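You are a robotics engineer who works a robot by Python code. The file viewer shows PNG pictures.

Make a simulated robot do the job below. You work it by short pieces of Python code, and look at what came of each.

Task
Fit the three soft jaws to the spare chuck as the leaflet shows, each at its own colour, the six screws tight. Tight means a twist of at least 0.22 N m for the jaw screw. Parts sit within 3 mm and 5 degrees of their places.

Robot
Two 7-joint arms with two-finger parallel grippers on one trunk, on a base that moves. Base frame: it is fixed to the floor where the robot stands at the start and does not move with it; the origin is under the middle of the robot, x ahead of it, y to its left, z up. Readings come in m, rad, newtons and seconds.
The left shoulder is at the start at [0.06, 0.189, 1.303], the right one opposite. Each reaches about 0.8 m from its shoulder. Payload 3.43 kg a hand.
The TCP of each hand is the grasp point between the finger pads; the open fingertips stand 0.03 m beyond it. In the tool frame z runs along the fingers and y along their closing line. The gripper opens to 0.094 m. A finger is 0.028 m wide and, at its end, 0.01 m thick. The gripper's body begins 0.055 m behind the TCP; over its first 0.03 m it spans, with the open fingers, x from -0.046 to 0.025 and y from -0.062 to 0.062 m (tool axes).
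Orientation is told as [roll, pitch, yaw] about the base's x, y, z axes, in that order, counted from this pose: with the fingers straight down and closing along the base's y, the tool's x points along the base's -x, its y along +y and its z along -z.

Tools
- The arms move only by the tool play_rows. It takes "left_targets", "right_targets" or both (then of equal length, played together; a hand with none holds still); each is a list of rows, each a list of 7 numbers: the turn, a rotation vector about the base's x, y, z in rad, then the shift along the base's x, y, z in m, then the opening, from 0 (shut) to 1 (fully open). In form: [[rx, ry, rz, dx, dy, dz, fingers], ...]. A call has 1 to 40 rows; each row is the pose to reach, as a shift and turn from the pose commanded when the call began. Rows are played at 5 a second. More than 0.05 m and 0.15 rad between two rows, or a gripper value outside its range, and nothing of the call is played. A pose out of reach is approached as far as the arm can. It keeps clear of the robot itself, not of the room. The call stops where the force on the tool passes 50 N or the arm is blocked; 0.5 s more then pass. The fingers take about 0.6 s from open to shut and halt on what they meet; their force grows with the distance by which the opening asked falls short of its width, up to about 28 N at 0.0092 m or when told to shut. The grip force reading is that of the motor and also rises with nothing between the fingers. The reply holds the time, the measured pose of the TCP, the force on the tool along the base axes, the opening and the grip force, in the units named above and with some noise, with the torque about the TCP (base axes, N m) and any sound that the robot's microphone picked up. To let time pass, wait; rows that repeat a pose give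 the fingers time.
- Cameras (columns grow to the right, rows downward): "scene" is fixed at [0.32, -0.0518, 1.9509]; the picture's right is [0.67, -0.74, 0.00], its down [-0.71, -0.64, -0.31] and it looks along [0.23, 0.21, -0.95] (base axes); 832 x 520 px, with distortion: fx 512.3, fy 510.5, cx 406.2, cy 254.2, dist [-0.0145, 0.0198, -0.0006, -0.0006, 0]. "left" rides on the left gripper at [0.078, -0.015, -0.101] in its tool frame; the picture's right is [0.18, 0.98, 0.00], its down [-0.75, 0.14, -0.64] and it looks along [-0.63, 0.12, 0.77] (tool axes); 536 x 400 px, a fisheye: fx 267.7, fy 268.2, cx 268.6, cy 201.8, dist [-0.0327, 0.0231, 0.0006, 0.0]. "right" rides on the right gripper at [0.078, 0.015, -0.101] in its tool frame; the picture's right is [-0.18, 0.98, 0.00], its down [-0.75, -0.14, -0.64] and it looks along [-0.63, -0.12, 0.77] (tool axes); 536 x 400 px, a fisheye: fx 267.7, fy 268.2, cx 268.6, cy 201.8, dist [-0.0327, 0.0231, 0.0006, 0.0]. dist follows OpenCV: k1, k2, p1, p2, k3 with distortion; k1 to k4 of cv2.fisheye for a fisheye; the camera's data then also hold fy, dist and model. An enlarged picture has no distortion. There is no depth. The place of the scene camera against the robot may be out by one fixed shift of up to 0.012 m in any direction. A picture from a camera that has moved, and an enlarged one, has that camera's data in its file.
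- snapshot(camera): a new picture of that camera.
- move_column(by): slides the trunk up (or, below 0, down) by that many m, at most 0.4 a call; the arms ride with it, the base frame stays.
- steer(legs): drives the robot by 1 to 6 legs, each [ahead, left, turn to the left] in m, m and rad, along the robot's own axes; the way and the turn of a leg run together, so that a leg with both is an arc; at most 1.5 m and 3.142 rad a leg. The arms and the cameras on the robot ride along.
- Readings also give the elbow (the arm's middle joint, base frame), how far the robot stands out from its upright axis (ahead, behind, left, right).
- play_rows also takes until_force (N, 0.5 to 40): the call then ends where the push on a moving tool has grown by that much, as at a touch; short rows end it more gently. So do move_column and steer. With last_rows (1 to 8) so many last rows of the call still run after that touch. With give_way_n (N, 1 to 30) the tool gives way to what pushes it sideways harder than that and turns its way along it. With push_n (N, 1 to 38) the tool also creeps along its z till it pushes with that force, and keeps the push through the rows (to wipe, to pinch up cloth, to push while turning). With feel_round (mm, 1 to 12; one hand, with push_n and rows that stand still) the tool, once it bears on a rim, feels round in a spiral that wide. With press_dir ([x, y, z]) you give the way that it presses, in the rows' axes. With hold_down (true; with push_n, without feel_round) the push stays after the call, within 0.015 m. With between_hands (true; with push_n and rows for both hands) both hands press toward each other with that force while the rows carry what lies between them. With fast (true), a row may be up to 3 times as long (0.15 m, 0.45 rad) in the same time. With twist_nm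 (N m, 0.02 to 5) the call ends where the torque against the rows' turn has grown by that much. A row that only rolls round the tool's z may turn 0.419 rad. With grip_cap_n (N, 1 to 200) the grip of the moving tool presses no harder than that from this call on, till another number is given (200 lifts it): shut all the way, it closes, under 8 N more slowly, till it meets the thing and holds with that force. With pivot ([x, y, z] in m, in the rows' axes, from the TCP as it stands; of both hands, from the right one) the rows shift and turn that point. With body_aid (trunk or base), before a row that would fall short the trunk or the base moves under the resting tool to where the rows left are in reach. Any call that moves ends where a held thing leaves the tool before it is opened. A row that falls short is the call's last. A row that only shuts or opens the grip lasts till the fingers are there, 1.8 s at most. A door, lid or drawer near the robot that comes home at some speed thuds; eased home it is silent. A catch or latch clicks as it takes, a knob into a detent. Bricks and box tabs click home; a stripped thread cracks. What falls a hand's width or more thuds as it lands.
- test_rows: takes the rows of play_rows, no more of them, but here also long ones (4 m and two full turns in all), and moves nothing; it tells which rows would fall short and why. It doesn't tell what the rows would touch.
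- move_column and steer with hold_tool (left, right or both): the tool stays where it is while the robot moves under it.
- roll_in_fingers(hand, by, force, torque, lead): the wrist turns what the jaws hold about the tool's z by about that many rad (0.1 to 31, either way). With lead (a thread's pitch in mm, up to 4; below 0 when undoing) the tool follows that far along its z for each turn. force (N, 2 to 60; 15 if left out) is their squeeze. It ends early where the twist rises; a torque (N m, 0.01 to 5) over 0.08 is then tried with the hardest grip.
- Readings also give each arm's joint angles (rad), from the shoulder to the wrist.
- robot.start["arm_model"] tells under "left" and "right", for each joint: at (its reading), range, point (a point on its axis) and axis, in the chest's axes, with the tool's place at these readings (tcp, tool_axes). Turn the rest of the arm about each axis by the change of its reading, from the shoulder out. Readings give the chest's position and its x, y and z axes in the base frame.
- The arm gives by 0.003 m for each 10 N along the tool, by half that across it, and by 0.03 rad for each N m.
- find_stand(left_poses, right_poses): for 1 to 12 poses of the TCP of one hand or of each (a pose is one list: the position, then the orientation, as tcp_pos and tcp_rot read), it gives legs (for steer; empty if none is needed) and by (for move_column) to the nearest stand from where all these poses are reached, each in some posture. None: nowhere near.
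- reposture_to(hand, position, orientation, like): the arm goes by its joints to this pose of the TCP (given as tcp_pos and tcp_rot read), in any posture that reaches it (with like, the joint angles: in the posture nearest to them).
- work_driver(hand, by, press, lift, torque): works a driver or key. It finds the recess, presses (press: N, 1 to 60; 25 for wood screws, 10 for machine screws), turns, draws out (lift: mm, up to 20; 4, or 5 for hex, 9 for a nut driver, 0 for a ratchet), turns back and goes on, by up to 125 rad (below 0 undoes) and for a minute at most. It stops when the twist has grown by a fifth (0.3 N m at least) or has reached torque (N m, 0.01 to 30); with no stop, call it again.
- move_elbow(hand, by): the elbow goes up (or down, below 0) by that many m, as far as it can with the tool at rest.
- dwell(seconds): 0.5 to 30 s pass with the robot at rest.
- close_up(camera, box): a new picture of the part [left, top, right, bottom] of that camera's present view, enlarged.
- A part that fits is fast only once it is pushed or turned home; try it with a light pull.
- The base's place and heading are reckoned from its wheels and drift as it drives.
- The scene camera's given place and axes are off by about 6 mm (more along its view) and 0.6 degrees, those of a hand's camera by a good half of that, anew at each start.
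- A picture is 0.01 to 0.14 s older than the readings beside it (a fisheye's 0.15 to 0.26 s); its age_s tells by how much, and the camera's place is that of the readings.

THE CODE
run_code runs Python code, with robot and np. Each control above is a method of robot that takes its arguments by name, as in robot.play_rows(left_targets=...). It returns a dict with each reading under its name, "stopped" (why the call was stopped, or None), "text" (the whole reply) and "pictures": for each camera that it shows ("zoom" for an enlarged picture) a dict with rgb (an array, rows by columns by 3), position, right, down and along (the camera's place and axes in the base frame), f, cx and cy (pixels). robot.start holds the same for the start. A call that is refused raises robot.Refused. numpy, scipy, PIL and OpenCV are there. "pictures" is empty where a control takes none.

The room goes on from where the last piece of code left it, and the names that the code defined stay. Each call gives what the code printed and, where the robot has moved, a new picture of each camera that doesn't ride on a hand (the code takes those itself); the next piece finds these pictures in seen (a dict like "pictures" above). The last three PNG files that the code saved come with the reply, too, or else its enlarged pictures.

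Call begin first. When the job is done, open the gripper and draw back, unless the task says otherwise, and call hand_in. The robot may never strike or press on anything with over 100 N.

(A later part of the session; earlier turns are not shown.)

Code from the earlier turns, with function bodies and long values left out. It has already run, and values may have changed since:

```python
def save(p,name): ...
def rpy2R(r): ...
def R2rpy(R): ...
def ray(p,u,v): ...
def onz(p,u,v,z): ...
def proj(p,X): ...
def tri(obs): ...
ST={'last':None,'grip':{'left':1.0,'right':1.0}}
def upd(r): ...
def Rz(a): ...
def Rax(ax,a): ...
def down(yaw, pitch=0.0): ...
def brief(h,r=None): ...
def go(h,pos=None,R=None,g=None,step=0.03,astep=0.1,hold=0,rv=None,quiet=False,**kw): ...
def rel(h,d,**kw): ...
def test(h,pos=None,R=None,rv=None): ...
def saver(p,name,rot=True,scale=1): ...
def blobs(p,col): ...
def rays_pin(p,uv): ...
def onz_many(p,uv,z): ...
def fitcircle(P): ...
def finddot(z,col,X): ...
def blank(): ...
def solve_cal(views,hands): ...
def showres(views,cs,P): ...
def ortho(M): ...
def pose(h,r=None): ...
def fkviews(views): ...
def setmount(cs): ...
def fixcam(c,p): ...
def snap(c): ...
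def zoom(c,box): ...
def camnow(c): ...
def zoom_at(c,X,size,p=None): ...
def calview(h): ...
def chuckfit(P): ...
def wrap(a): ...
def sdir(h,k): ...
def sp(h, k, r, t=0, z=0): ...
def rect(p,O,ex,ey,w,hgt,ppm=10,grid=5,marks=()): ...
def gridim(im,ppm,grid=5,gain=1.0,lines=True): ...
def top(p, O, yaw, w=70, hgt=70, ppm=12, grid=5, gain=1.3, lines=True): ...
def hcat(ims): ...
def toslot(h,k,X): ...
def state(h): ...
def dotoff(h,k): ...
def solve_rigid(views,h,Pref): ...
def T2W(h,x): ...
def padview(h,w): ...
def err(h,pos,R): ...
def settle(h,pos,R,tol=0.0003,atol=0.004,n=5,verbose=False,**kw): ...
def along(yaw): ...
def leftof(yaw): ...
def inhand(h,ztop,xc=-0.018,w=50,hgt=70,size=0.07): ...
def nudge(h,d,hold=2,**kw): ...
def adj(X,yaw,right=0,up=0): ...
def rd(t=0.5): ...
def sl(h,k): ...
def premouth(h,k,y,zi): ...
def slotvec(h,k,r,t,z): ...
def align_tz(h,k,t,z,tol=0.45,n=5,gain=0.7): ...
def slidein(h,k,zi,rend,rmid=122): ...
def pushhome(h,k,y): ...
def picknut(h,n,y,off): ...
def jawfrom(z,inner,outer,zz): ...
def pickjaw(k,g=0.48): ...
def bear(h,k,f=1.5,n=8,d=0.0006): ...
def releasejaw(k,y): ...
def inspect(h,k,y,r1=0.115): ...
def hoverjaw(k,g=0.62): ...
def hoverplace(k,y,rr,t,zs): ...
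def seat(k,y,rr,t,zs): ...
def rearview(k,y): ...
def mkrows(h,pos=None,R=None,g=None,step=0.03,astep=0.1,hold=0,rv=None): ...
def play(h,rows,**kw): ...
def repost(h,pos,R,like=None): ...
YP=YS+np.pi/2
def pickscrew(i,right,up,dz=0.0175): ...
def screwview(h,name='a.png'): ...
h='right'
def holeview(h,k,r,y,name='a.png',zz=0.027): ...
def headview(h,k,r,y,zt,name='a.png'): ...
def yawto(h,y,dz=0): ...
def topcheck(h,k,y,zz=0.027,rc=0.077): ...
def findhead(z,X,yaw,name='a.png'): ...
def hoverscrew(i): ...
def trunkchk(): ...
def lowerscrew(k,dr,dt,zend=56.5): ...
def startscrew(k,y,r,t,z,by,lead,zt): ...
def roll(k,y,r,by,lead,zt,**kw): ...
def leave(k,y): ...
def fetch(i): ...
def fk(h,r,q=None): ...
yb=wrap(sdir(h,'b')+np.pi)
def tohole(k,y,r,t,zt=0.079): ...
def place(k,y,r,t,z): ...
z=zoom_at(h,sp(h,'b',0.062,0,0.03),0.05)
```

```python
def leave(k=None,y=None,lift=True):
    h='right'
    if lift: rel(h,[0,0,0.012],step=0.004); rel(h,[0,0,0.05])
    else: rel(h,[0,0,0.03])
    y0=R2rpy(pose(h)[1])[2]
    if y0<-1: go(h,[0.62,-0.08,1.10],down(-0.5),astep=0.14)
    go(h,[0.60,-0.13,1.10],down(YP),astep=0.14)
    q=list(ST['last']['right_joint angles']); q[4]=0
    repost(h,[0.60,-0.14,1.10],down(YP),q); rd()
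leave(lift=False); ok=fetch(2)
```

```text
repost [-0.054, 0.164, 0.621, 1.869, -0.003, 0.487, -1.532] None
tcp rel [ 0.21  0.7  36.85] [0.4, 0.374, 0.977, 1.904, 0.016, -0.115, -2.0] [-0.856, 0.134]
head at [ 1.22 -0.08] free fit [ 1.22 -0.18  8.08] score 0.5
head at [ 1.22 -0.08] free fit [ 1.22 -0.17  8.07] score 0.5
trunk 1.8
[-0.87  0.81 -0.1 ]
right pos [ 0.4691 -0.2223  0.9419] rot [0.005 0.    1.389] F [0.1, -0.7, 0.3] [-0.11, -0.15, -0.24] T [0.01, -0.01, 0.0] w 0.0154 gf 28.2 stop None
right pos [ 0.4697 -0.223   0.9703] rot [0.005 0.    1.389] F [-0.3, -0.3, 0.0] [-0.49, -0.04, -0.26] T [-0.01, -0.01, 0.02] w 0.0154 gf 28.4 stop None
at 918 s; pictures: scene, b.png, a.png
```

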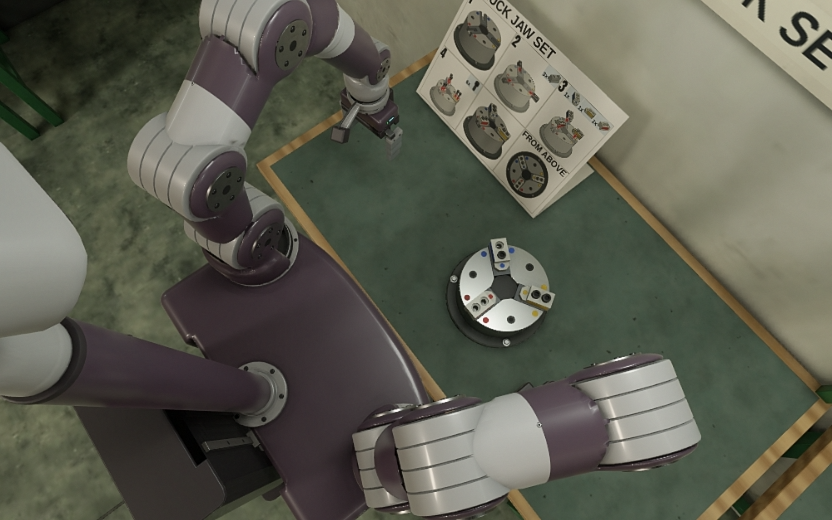

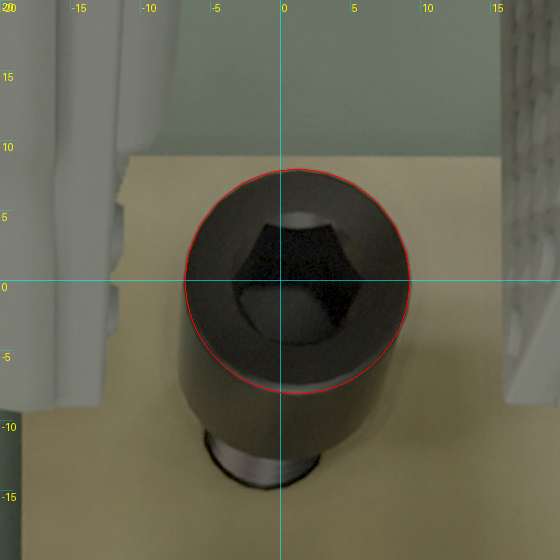

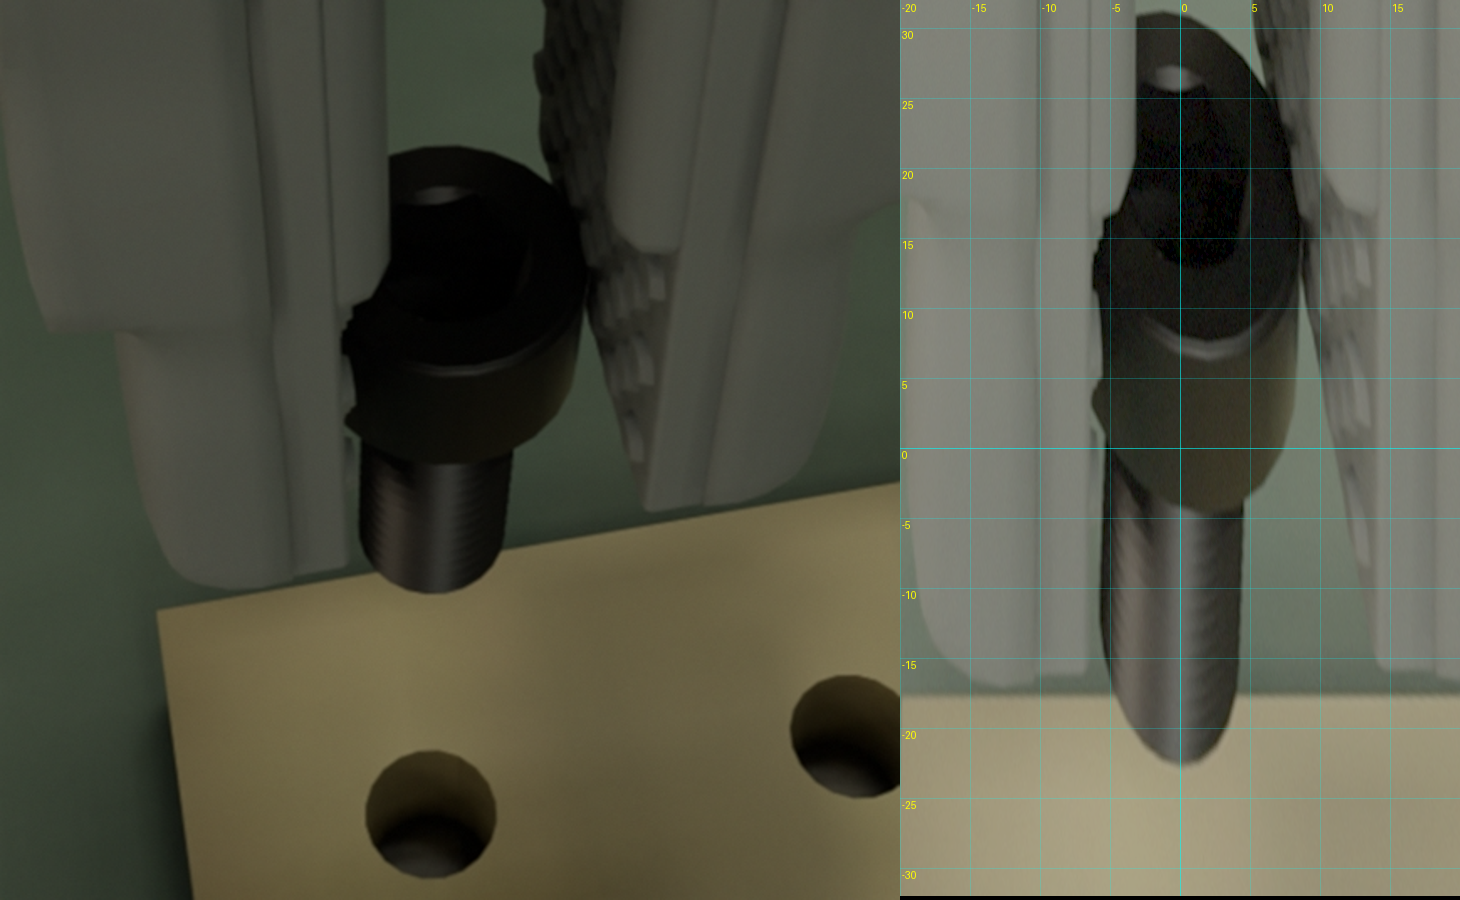

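```python
tohole('b',yb,0.0782,-0.0006)
z=holeview(h,'b',0.078,yb)
```

```text
rtz [78.57 -0.31 92.33] rot mrad [-2.6  1.2  2.1] F [-0.34 -0.15 -0.37] T [0.013 0.015 0.01 ] w 0.0154 
rtz [78.15 -1.62 79.27] rot mrad [-1.4 -0.4  4.1] F [ 0.11 -0.15 -0.14] T [ 0.    0.   -0.01] w 0.0154 
-4.3 [-0.454, 0.565, 0.494, 1.536, -0.002, 0.545, 2.532]
at 932 s; pictures: scene, a.png
```

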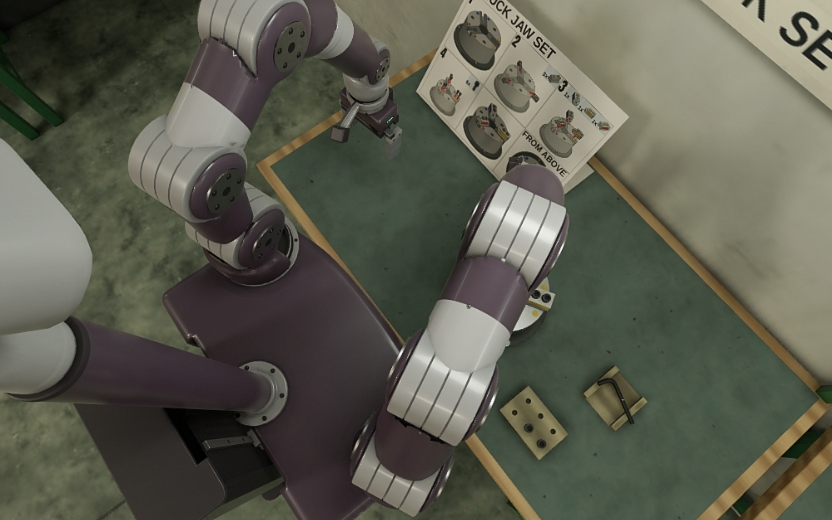

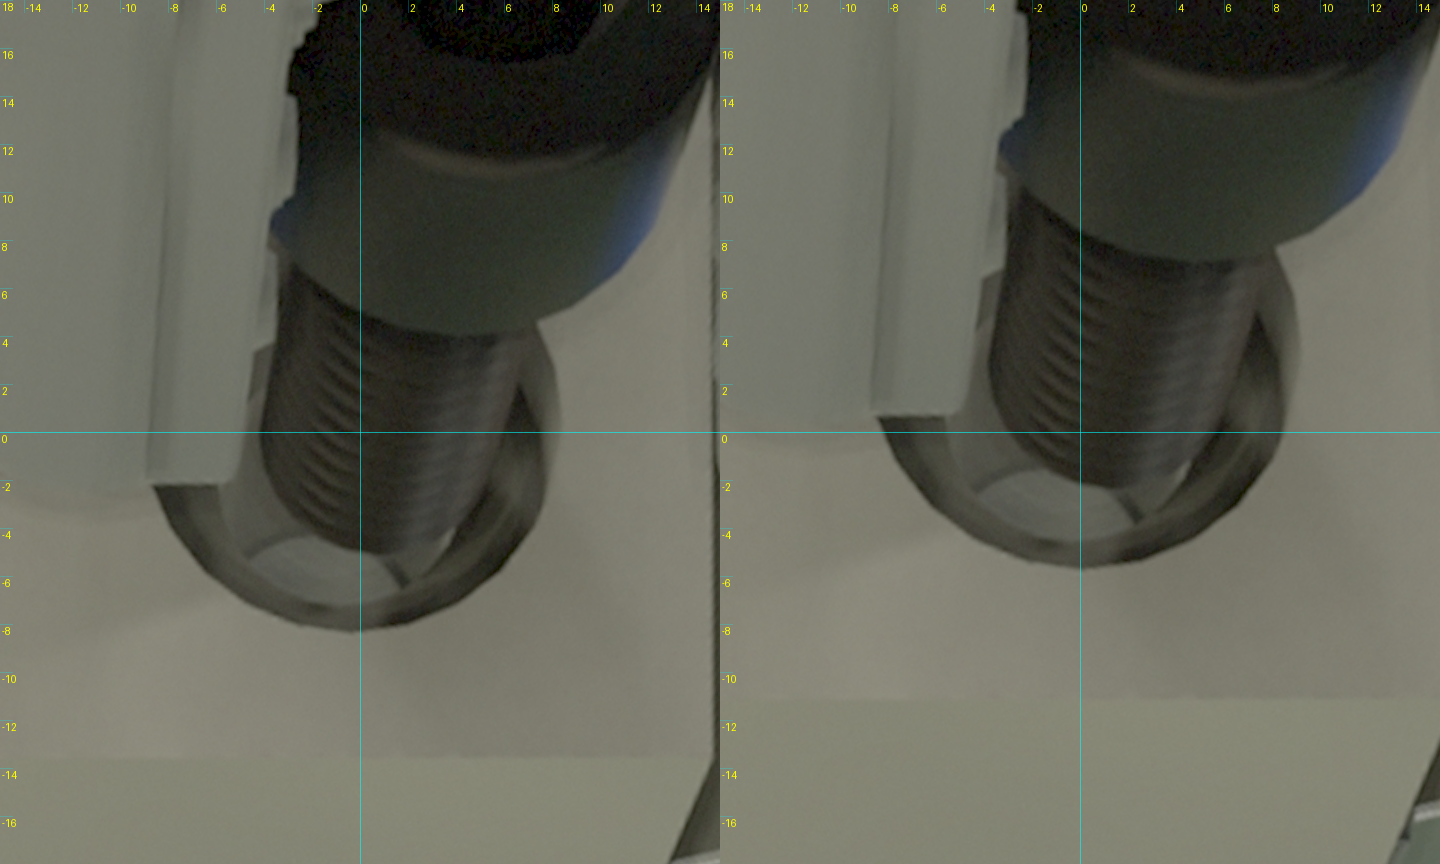

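```python
lowerscrew('b',-0.3,1.4)
z=holeview(h,'b',0.078,yb)
```

```text
rtz [78.6   0.68 70.57] rot mrad [-2.6  1.3  3.1] F [ 0.25  0.1  -0.28] T [-0.012  0.063  0.   ] w 0.0154 
STOPPED stopped in row 21 (right hand): the force on the tool changed by as much as was asked; the commanded pose now lies on the row's line, as far along as the tool got
rtz [78.16 -0.17 58.99] rot mrad [0.7 0.  3.6] F [-0.92 -0.91 -0.14] T [ 0.09  -0.064 -0.01 ] w 0.0154
at 940 s; pictures: scene, a.png
```

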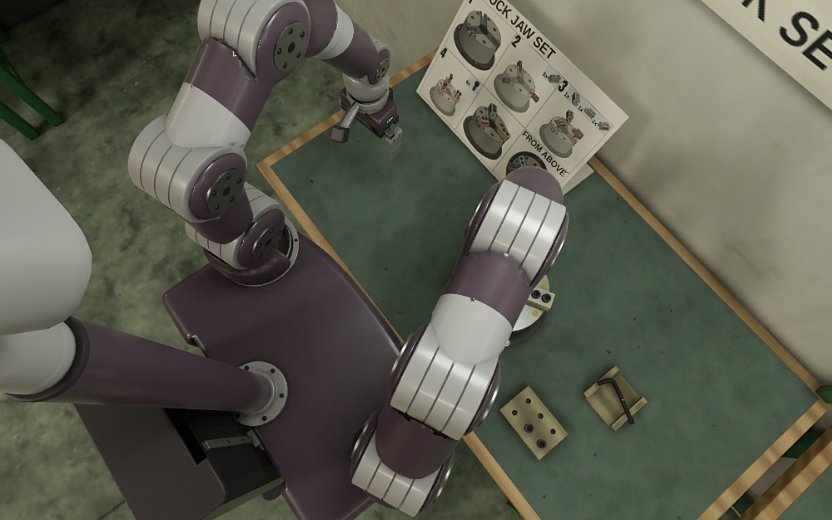

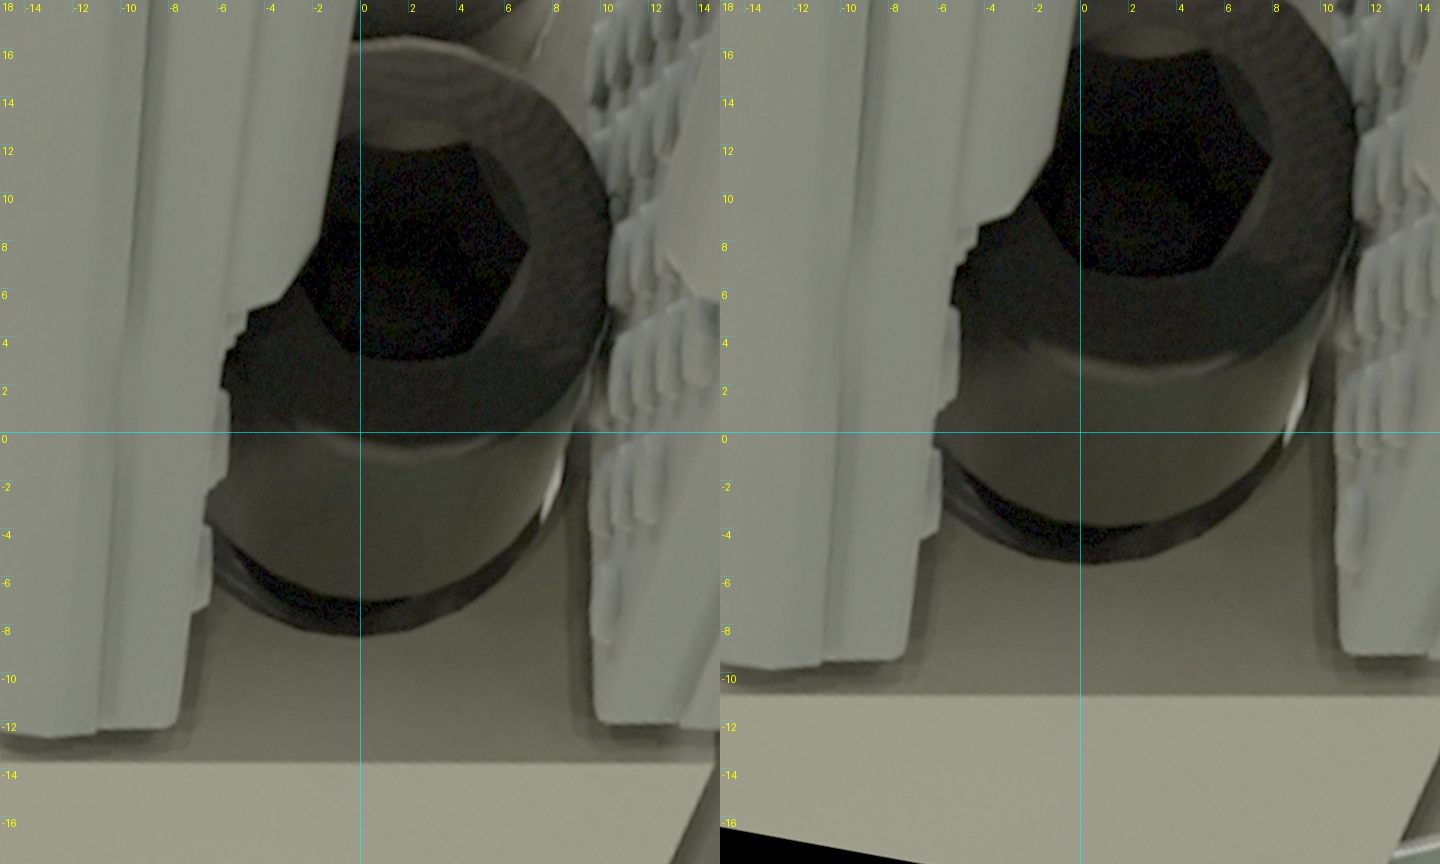

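```python
startscrew('b',yb,76.8,0.5,62.4,0,0,0.0385)
```

```text
rtz [76.08  0.16 62.17] rot mrad [ 1.2 -2.2  3.4] F [ 0.05 -0.32  0.16] T [ 0.001 -0.014 -0.02 ] w 0.0258 
rtz [76.64  0.58 63.62] rot mrad [ 0.6 -1.4  3.4] F [-0.03  0.06  0.33] T [ 0.009 -0.021  0.01 ] w 0.0258 
rtz [76.43  0.44 62.15] rot mrad [ 0.  -0.6  3.4] F [-0.33  0.09 -0.05] T [ 0.036 -0.004 -0.03 ] w 0.0258 
trunk -0.3
at 946 s; pictures: scene, b.png
```

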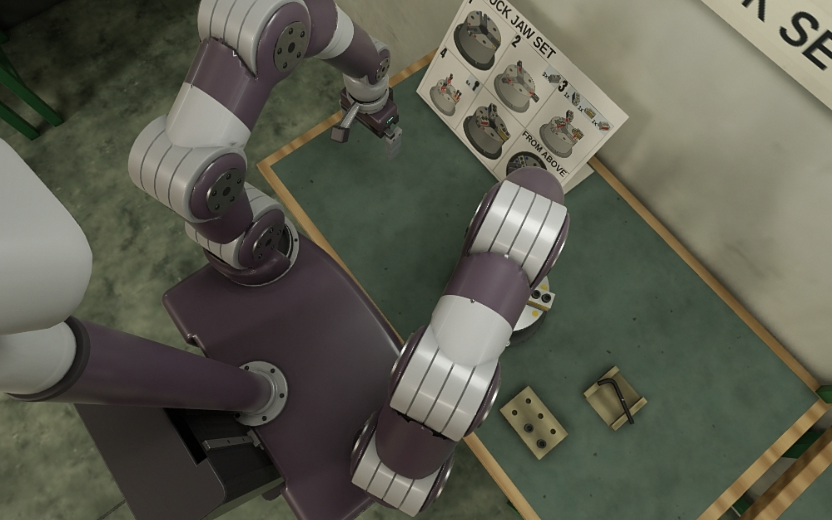

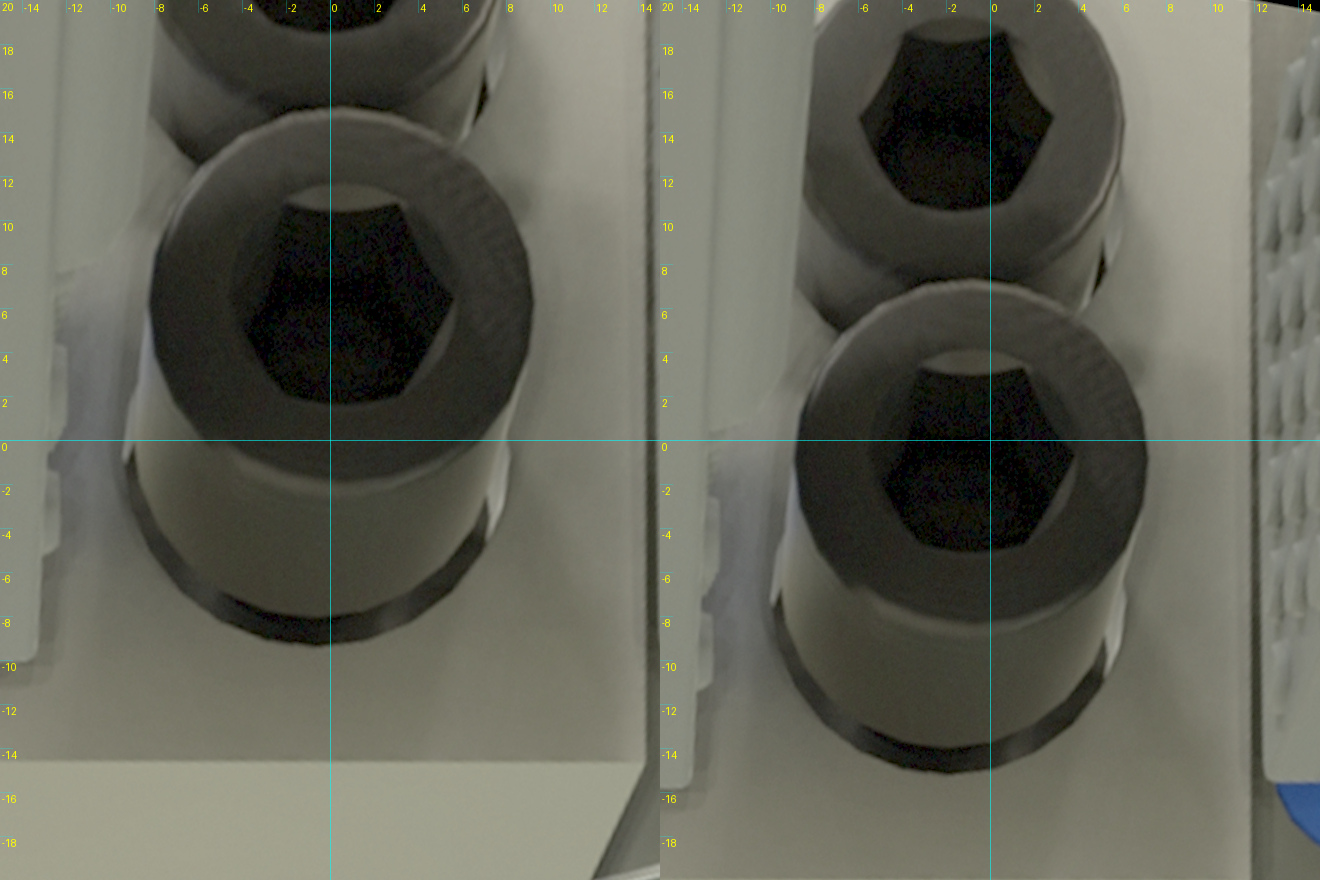

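```python
nudge(h,slotvec(h,'b',0.4,0.4,0.0)); rd(0.5); sl(h,'b')
roll('b',yb,77,15.7,0.3,0.0355)
```

```text
rtz [76.03  0.16 61.49] rot mrad [ 1.8 -3.1  3.4] F [0.38 0.34 0.31] T [ 0.001 -0.014  0.   ] w 0.0258 
fingers rolled: 15.708
strokes: 6 None
rtz [76.4   0.91 60.56] rot mrad [ 7.3 -0.3 10. ] F [ 0.03 -0.14 -0.01] T [-0.012 -0.029  0.01 ] w 0.0258 
rtz [76.86  1.23 61.7 ] rot mrad [ 7.9 -1.1  1. ] F [-0.12 -0.2  -0.1 ] T [ 0.019  0.023 -0.03 ] w 0.0258
at 1002 s; pictures: scene, a.png
```

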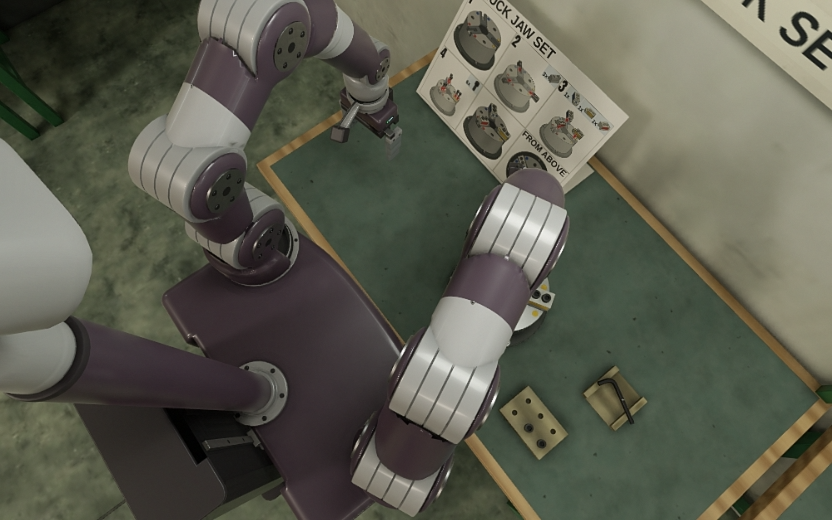

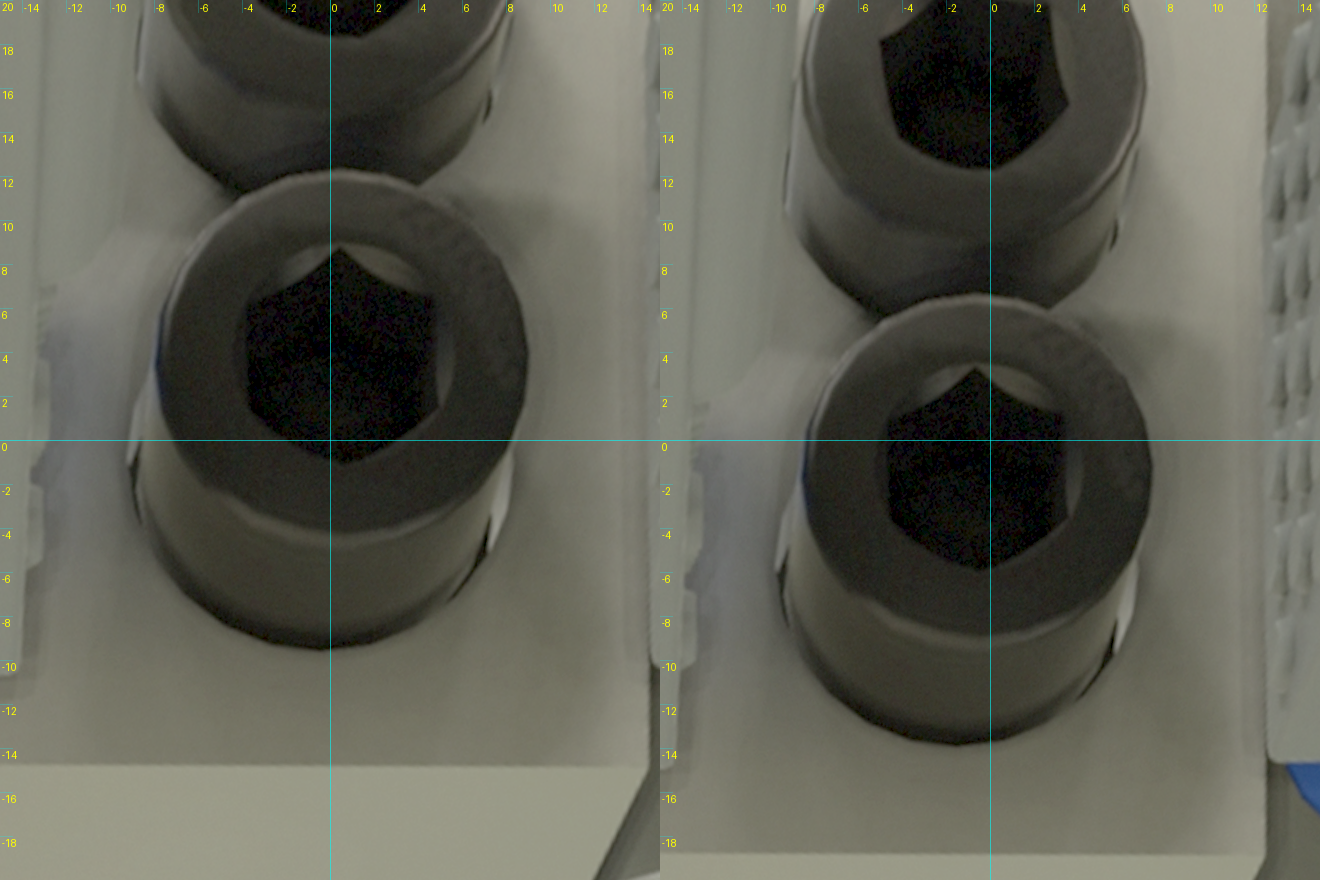

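```python
leave(); ok=fetch(1)
```

```text
repost [-0.058, 0.176, 0.621, 1.873, -0.012, 0.469, -1.515] None
tcp rel [-0.57  0.86 36.02] [0.538, 0.445, 0.918, 1.871, 0.014, -0.094, -2.138] [-0.864, 0.126]
head at [-0.59  0.31] free fit [-0.59  0.28  8.02] score 0.5
head at [-0.59  0.31] free fit [-0.59  0.28  8.02] score 0.5
trunk -1.4
[-1.47 -0.29  0.28]
right pos [ 0.4628 -0.2564  0.9415] rot [0.001 0.001 1.388] F [0.4, 0.8, 0.0] [-0.12, -0.31, -0.1] T [-0.02, 0.01, 0.04] w 0.0155 gf 28.4 stop None
right pos [ 0.463  -0.2574  0.971 ] rot [0.001 0.001 1.388] F [-0.5, 0.1, 0.8] [-0.07, -0.34, -0.22] T [0.01, 0.0, 0.02] w 0.0155 gf 28.2 stop None
at 1028 s; pictures: scene, b.png, a.png
```

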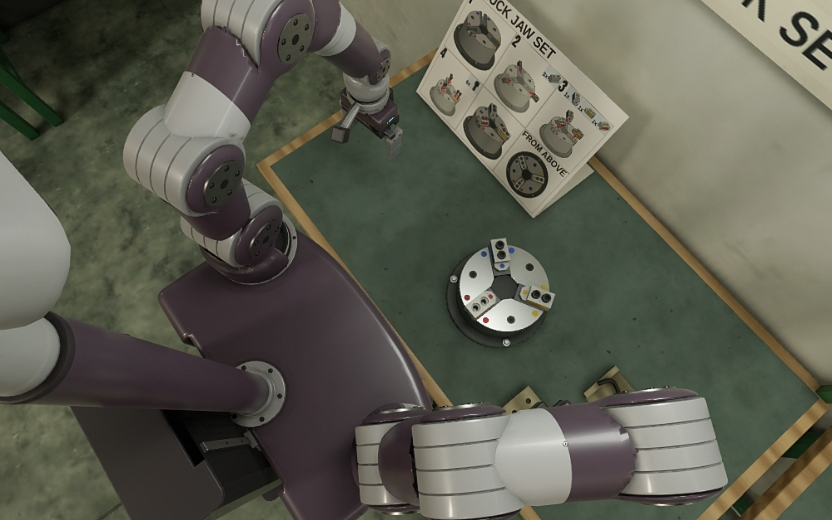

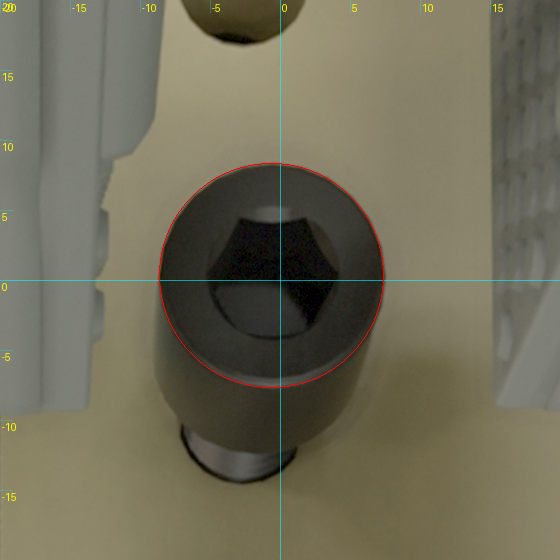

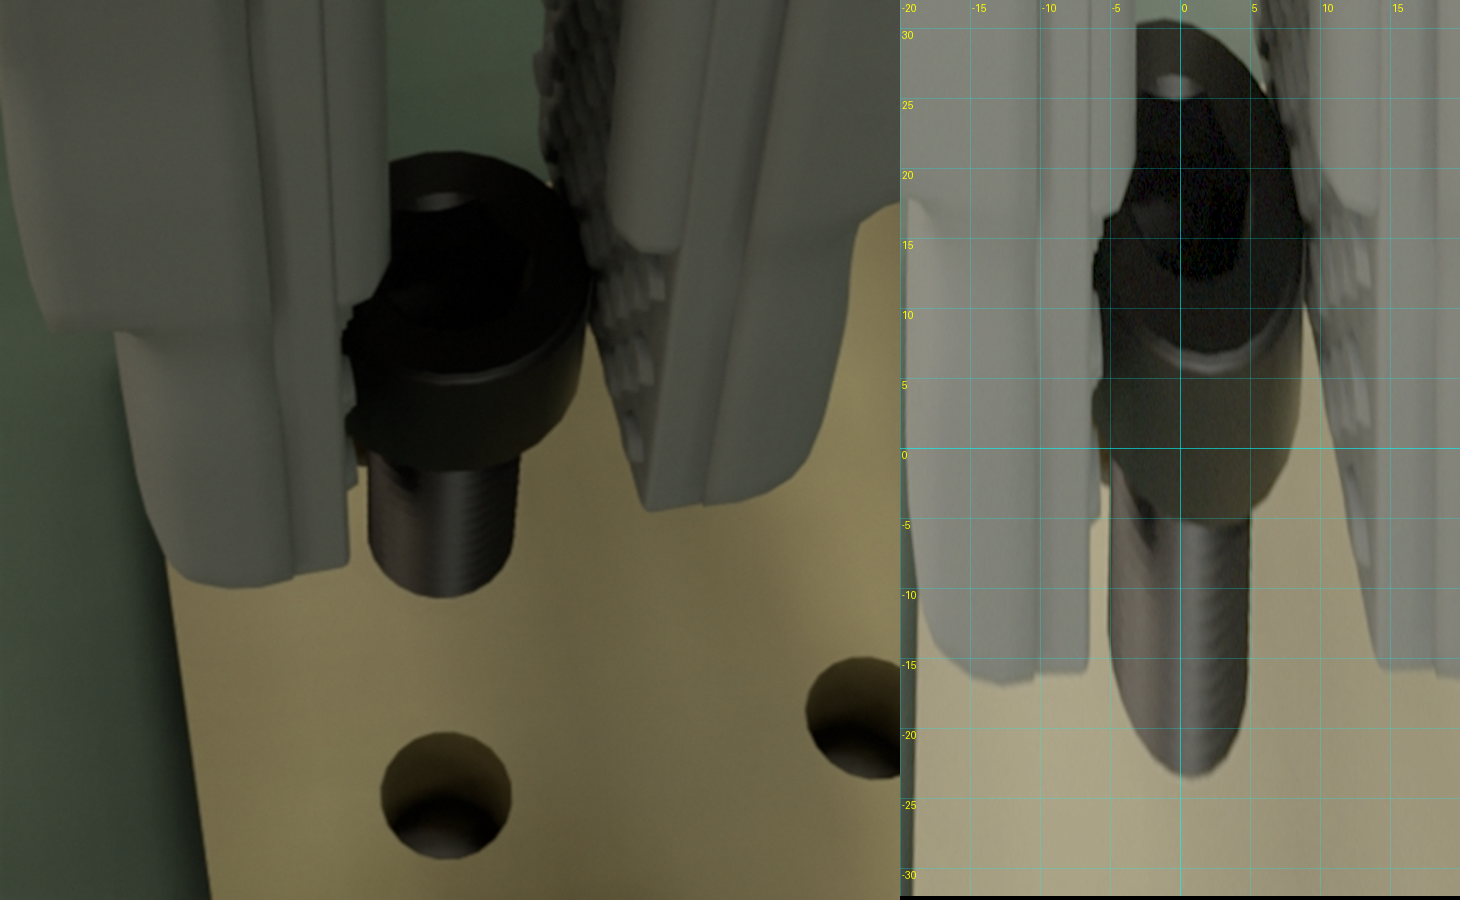

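```python
yr=wrap(sdir(h,'r')+np.pi)
tohole('r',yr,0.0578,-0.0002)
z=holeview(h,'r',0.058,yr)
```

```text
rtz [56.35  0.03 92.74] rot mrad [0.3 0.1 1. ] F [-0.17 -0.24 -0.42] T [-0.031 -0.004  0.02 ] w 0.0155 
rtz [58.47  0.52 78.78] rot mrad [ 1.   1.9 -0. ] F [ 0.14 -0.42 -0.38] T [-0.012 -0.008  0.02 ] w 0.0155 
-1.3 [-0.384, 0.356, 0.611, 1.963, 0.0, 0.213, 0.37]
at 1038 s; pictures: scene, a.png
```

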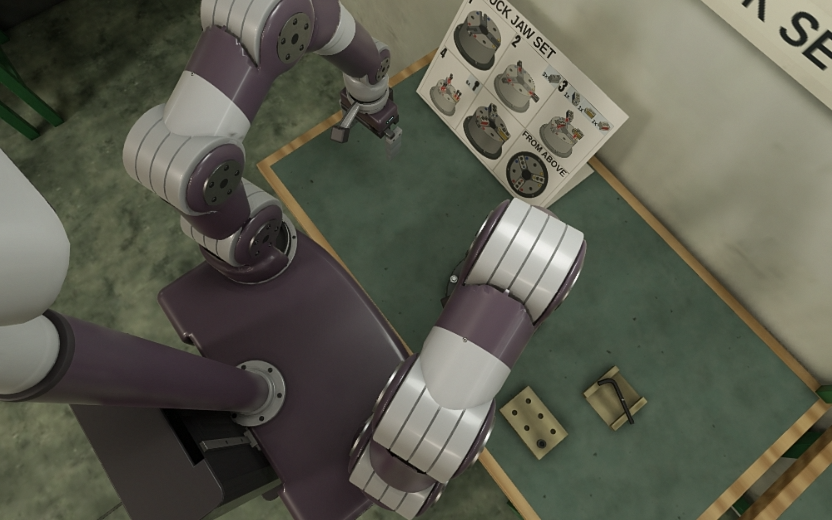

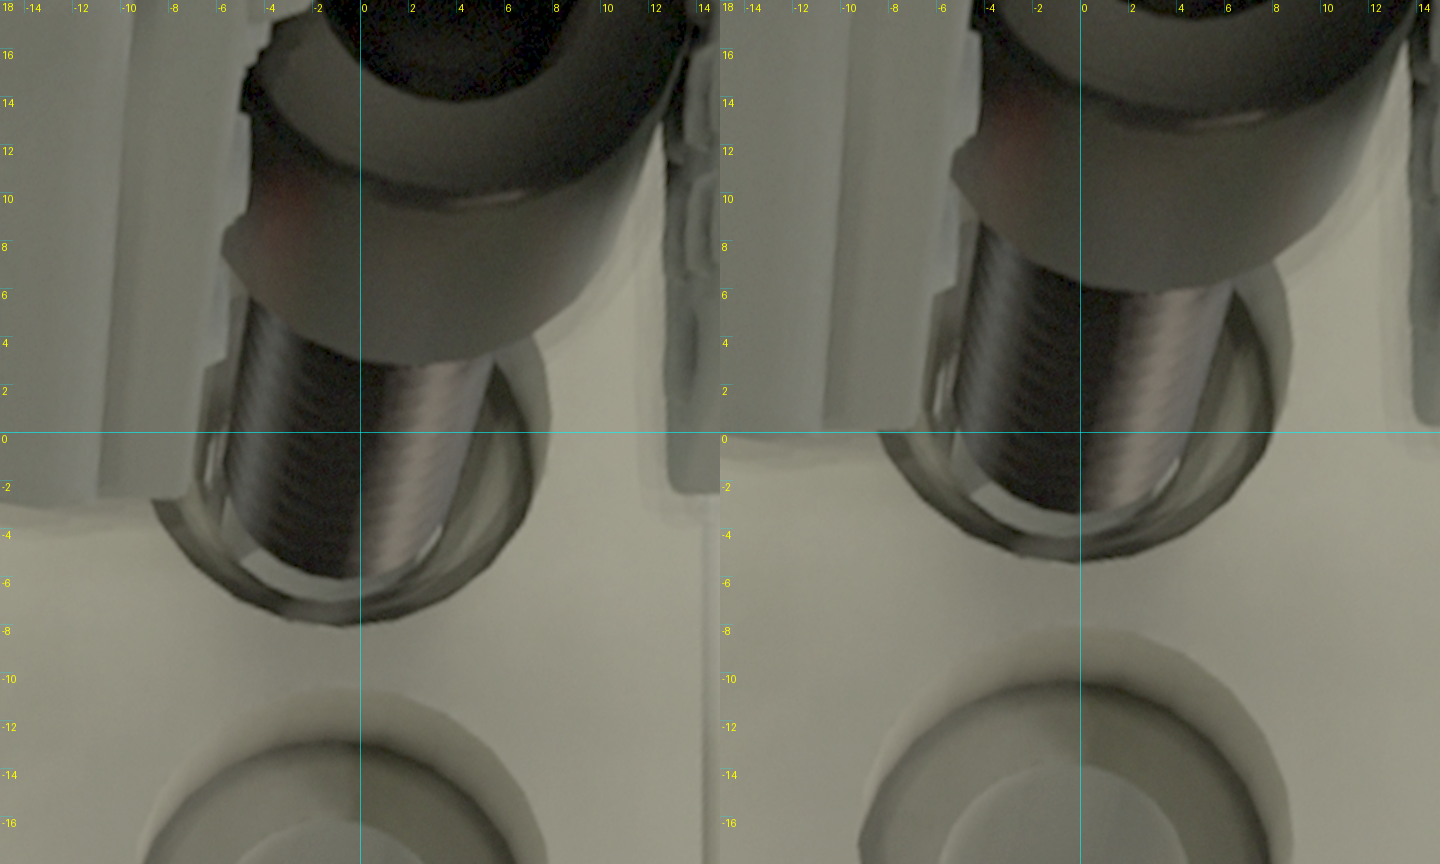

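```python
ok=lowerscrew('r',-1.0,0.4)
if ok: startscrew('r',yr,56.4,0.9,60.0,0,0,0.038)
else: z=holeview(h,'r',0.058,yr)
```

```text
rtz [57.76  0.76 70.55] rot mrad [ 1.  2. -0.] F [ 0.28  0.24 -0.22] T [0.021 0.006 0.01 ] w 0.0155 
STOPPED stopped in row 21 (right hand): the force on the tool changed by as much as was asked; the commanded pose now lies on the row's line, as far along as the tool got
rtz [57.49  1.06 59.26] rot mrad [ 1.6  0.8 -0.1] F [ 0.12 -0.71 -0.53] T [ 0.06  -0.062 -0.02 ] w 0.0155 
rtz [55.66  0.78 59.68] rot mrad [ 2.6  3.6 -1.1] F [-0.23 -0.12  0.15] T [0.021 0.006 0.02 ] w 0.0253 
rtz [56.16  1.26 59.93] rot mrad [ 2.6  3.5 -0.1] F [ 0.24  0.11 -0.05] T [-0.036  0.027 -0.01 ] w 0.0253 
trunk -1.3
at 1051 s; pictures: scene, b.png
```

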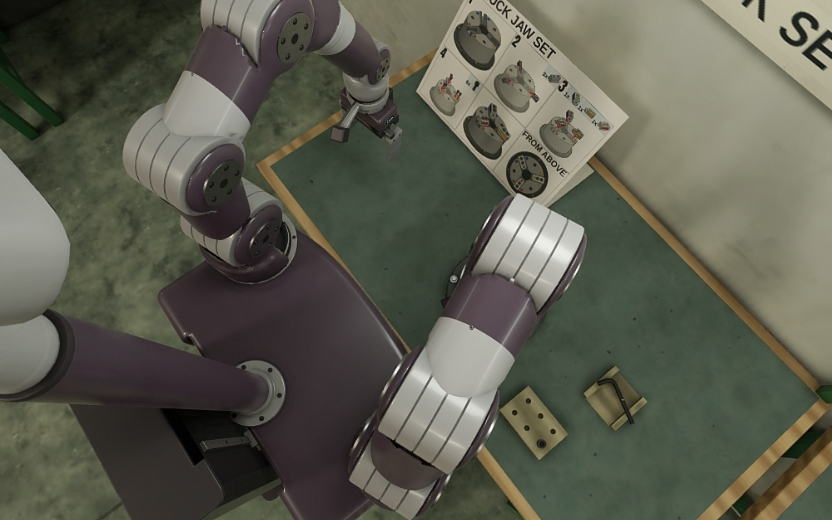

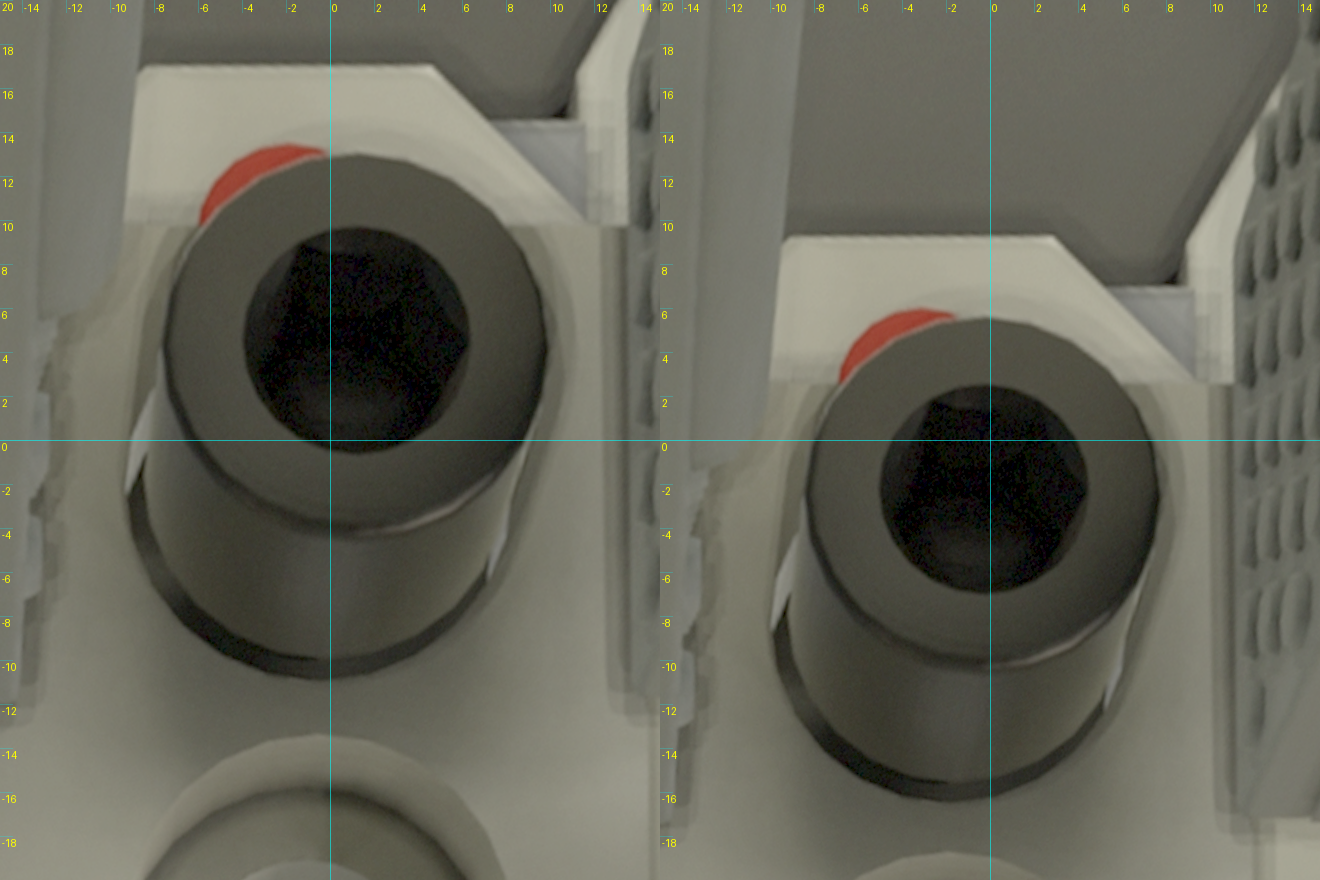

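```python
nudge(h,slotvec(h,'r',0.5,-0.5,0.0)); rd(0.5); sl(h,'r')
roll('r',yr,57,15.7,1.0,0.0345)
```

```text
rtz [57.2   0.79 59.3 ] rot mrad [ 3.3  4.3 -0.1] F [-0.04 -0.12 -0.7 ] T [0.031 0.004 0.   ] w 0.0253 
fingers rolled: 15.708
strokes: 7 None
rtz [57.48  0.73 57.59] rot mrad [ 8.3 -2.2  6.3] F [-0.02 -0.09 -0.07] T [-0.023 -0.016 -0.02 ] w 0.0258 
rtz [57.4   0.81 58.79] rot mrad [ 8.1 -2.1  6.3] F [-0.04 -0.12 -0.05] T [-0.005 -0.029 -0.02 ] w 0.0258
at 1108 s; pictures: scene, a.png
```

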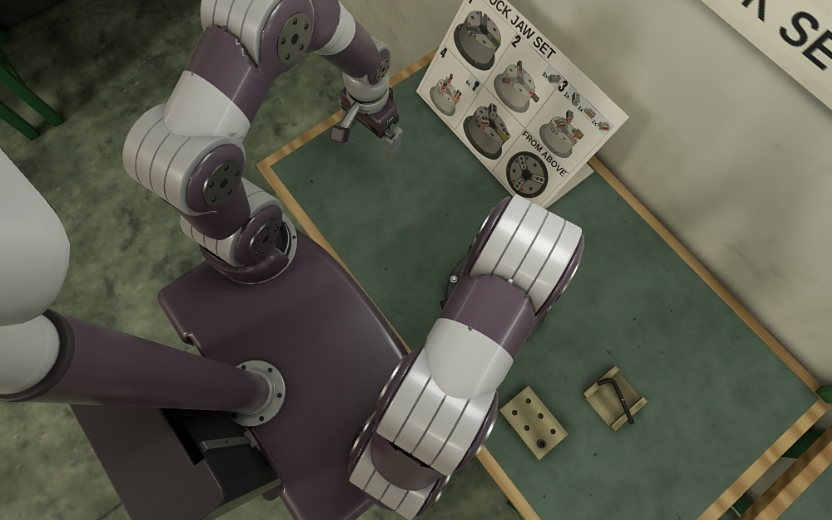

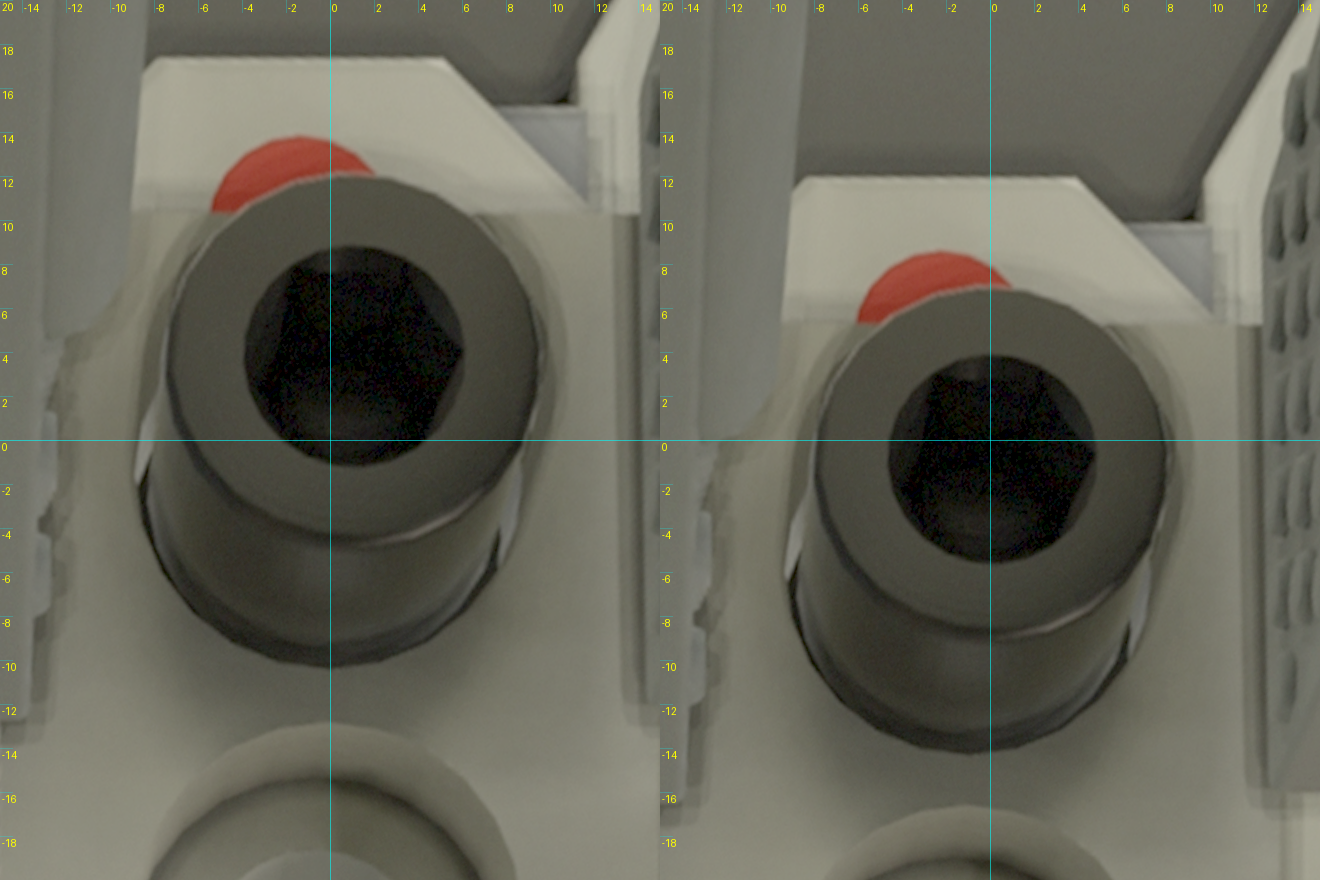

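```python
place('r',yr,56.5,0.5,57.6)
roll('r',yr,57,11.5,0.5,0.0325)
rel(h,[0,0,0.02],step=0.005); z2=topcheck(h,'r',yr)
```

```text
rtz [56.8   0.44 58.07] rot mrad [-3.6  0.5 -3.7] F [ 0.2  -0.1  -0.05] T [0.012 0.008 0.01 ] w 0.0258 
fingers rolled: 11.502
strokes: 5 None
rtz [56.83  0.94 57.25] rot mrad [   4.3    3.  1064.2] F [-0.01 -0.35 -0.24] T [ 0.013  0.018 -0.03 ] w 0.0258 
rtz [56.92  0.39 58.23] rot mrad [-9.4 -6.  -3.4] F [0.04 0.04 0.11] T [ 0.02  -0.004  0.02 ] w 0.0258 
camera at [ 77.668   -0.7908 184.0773]
at 1154 s; pictures: scene, a.png, b.png
```

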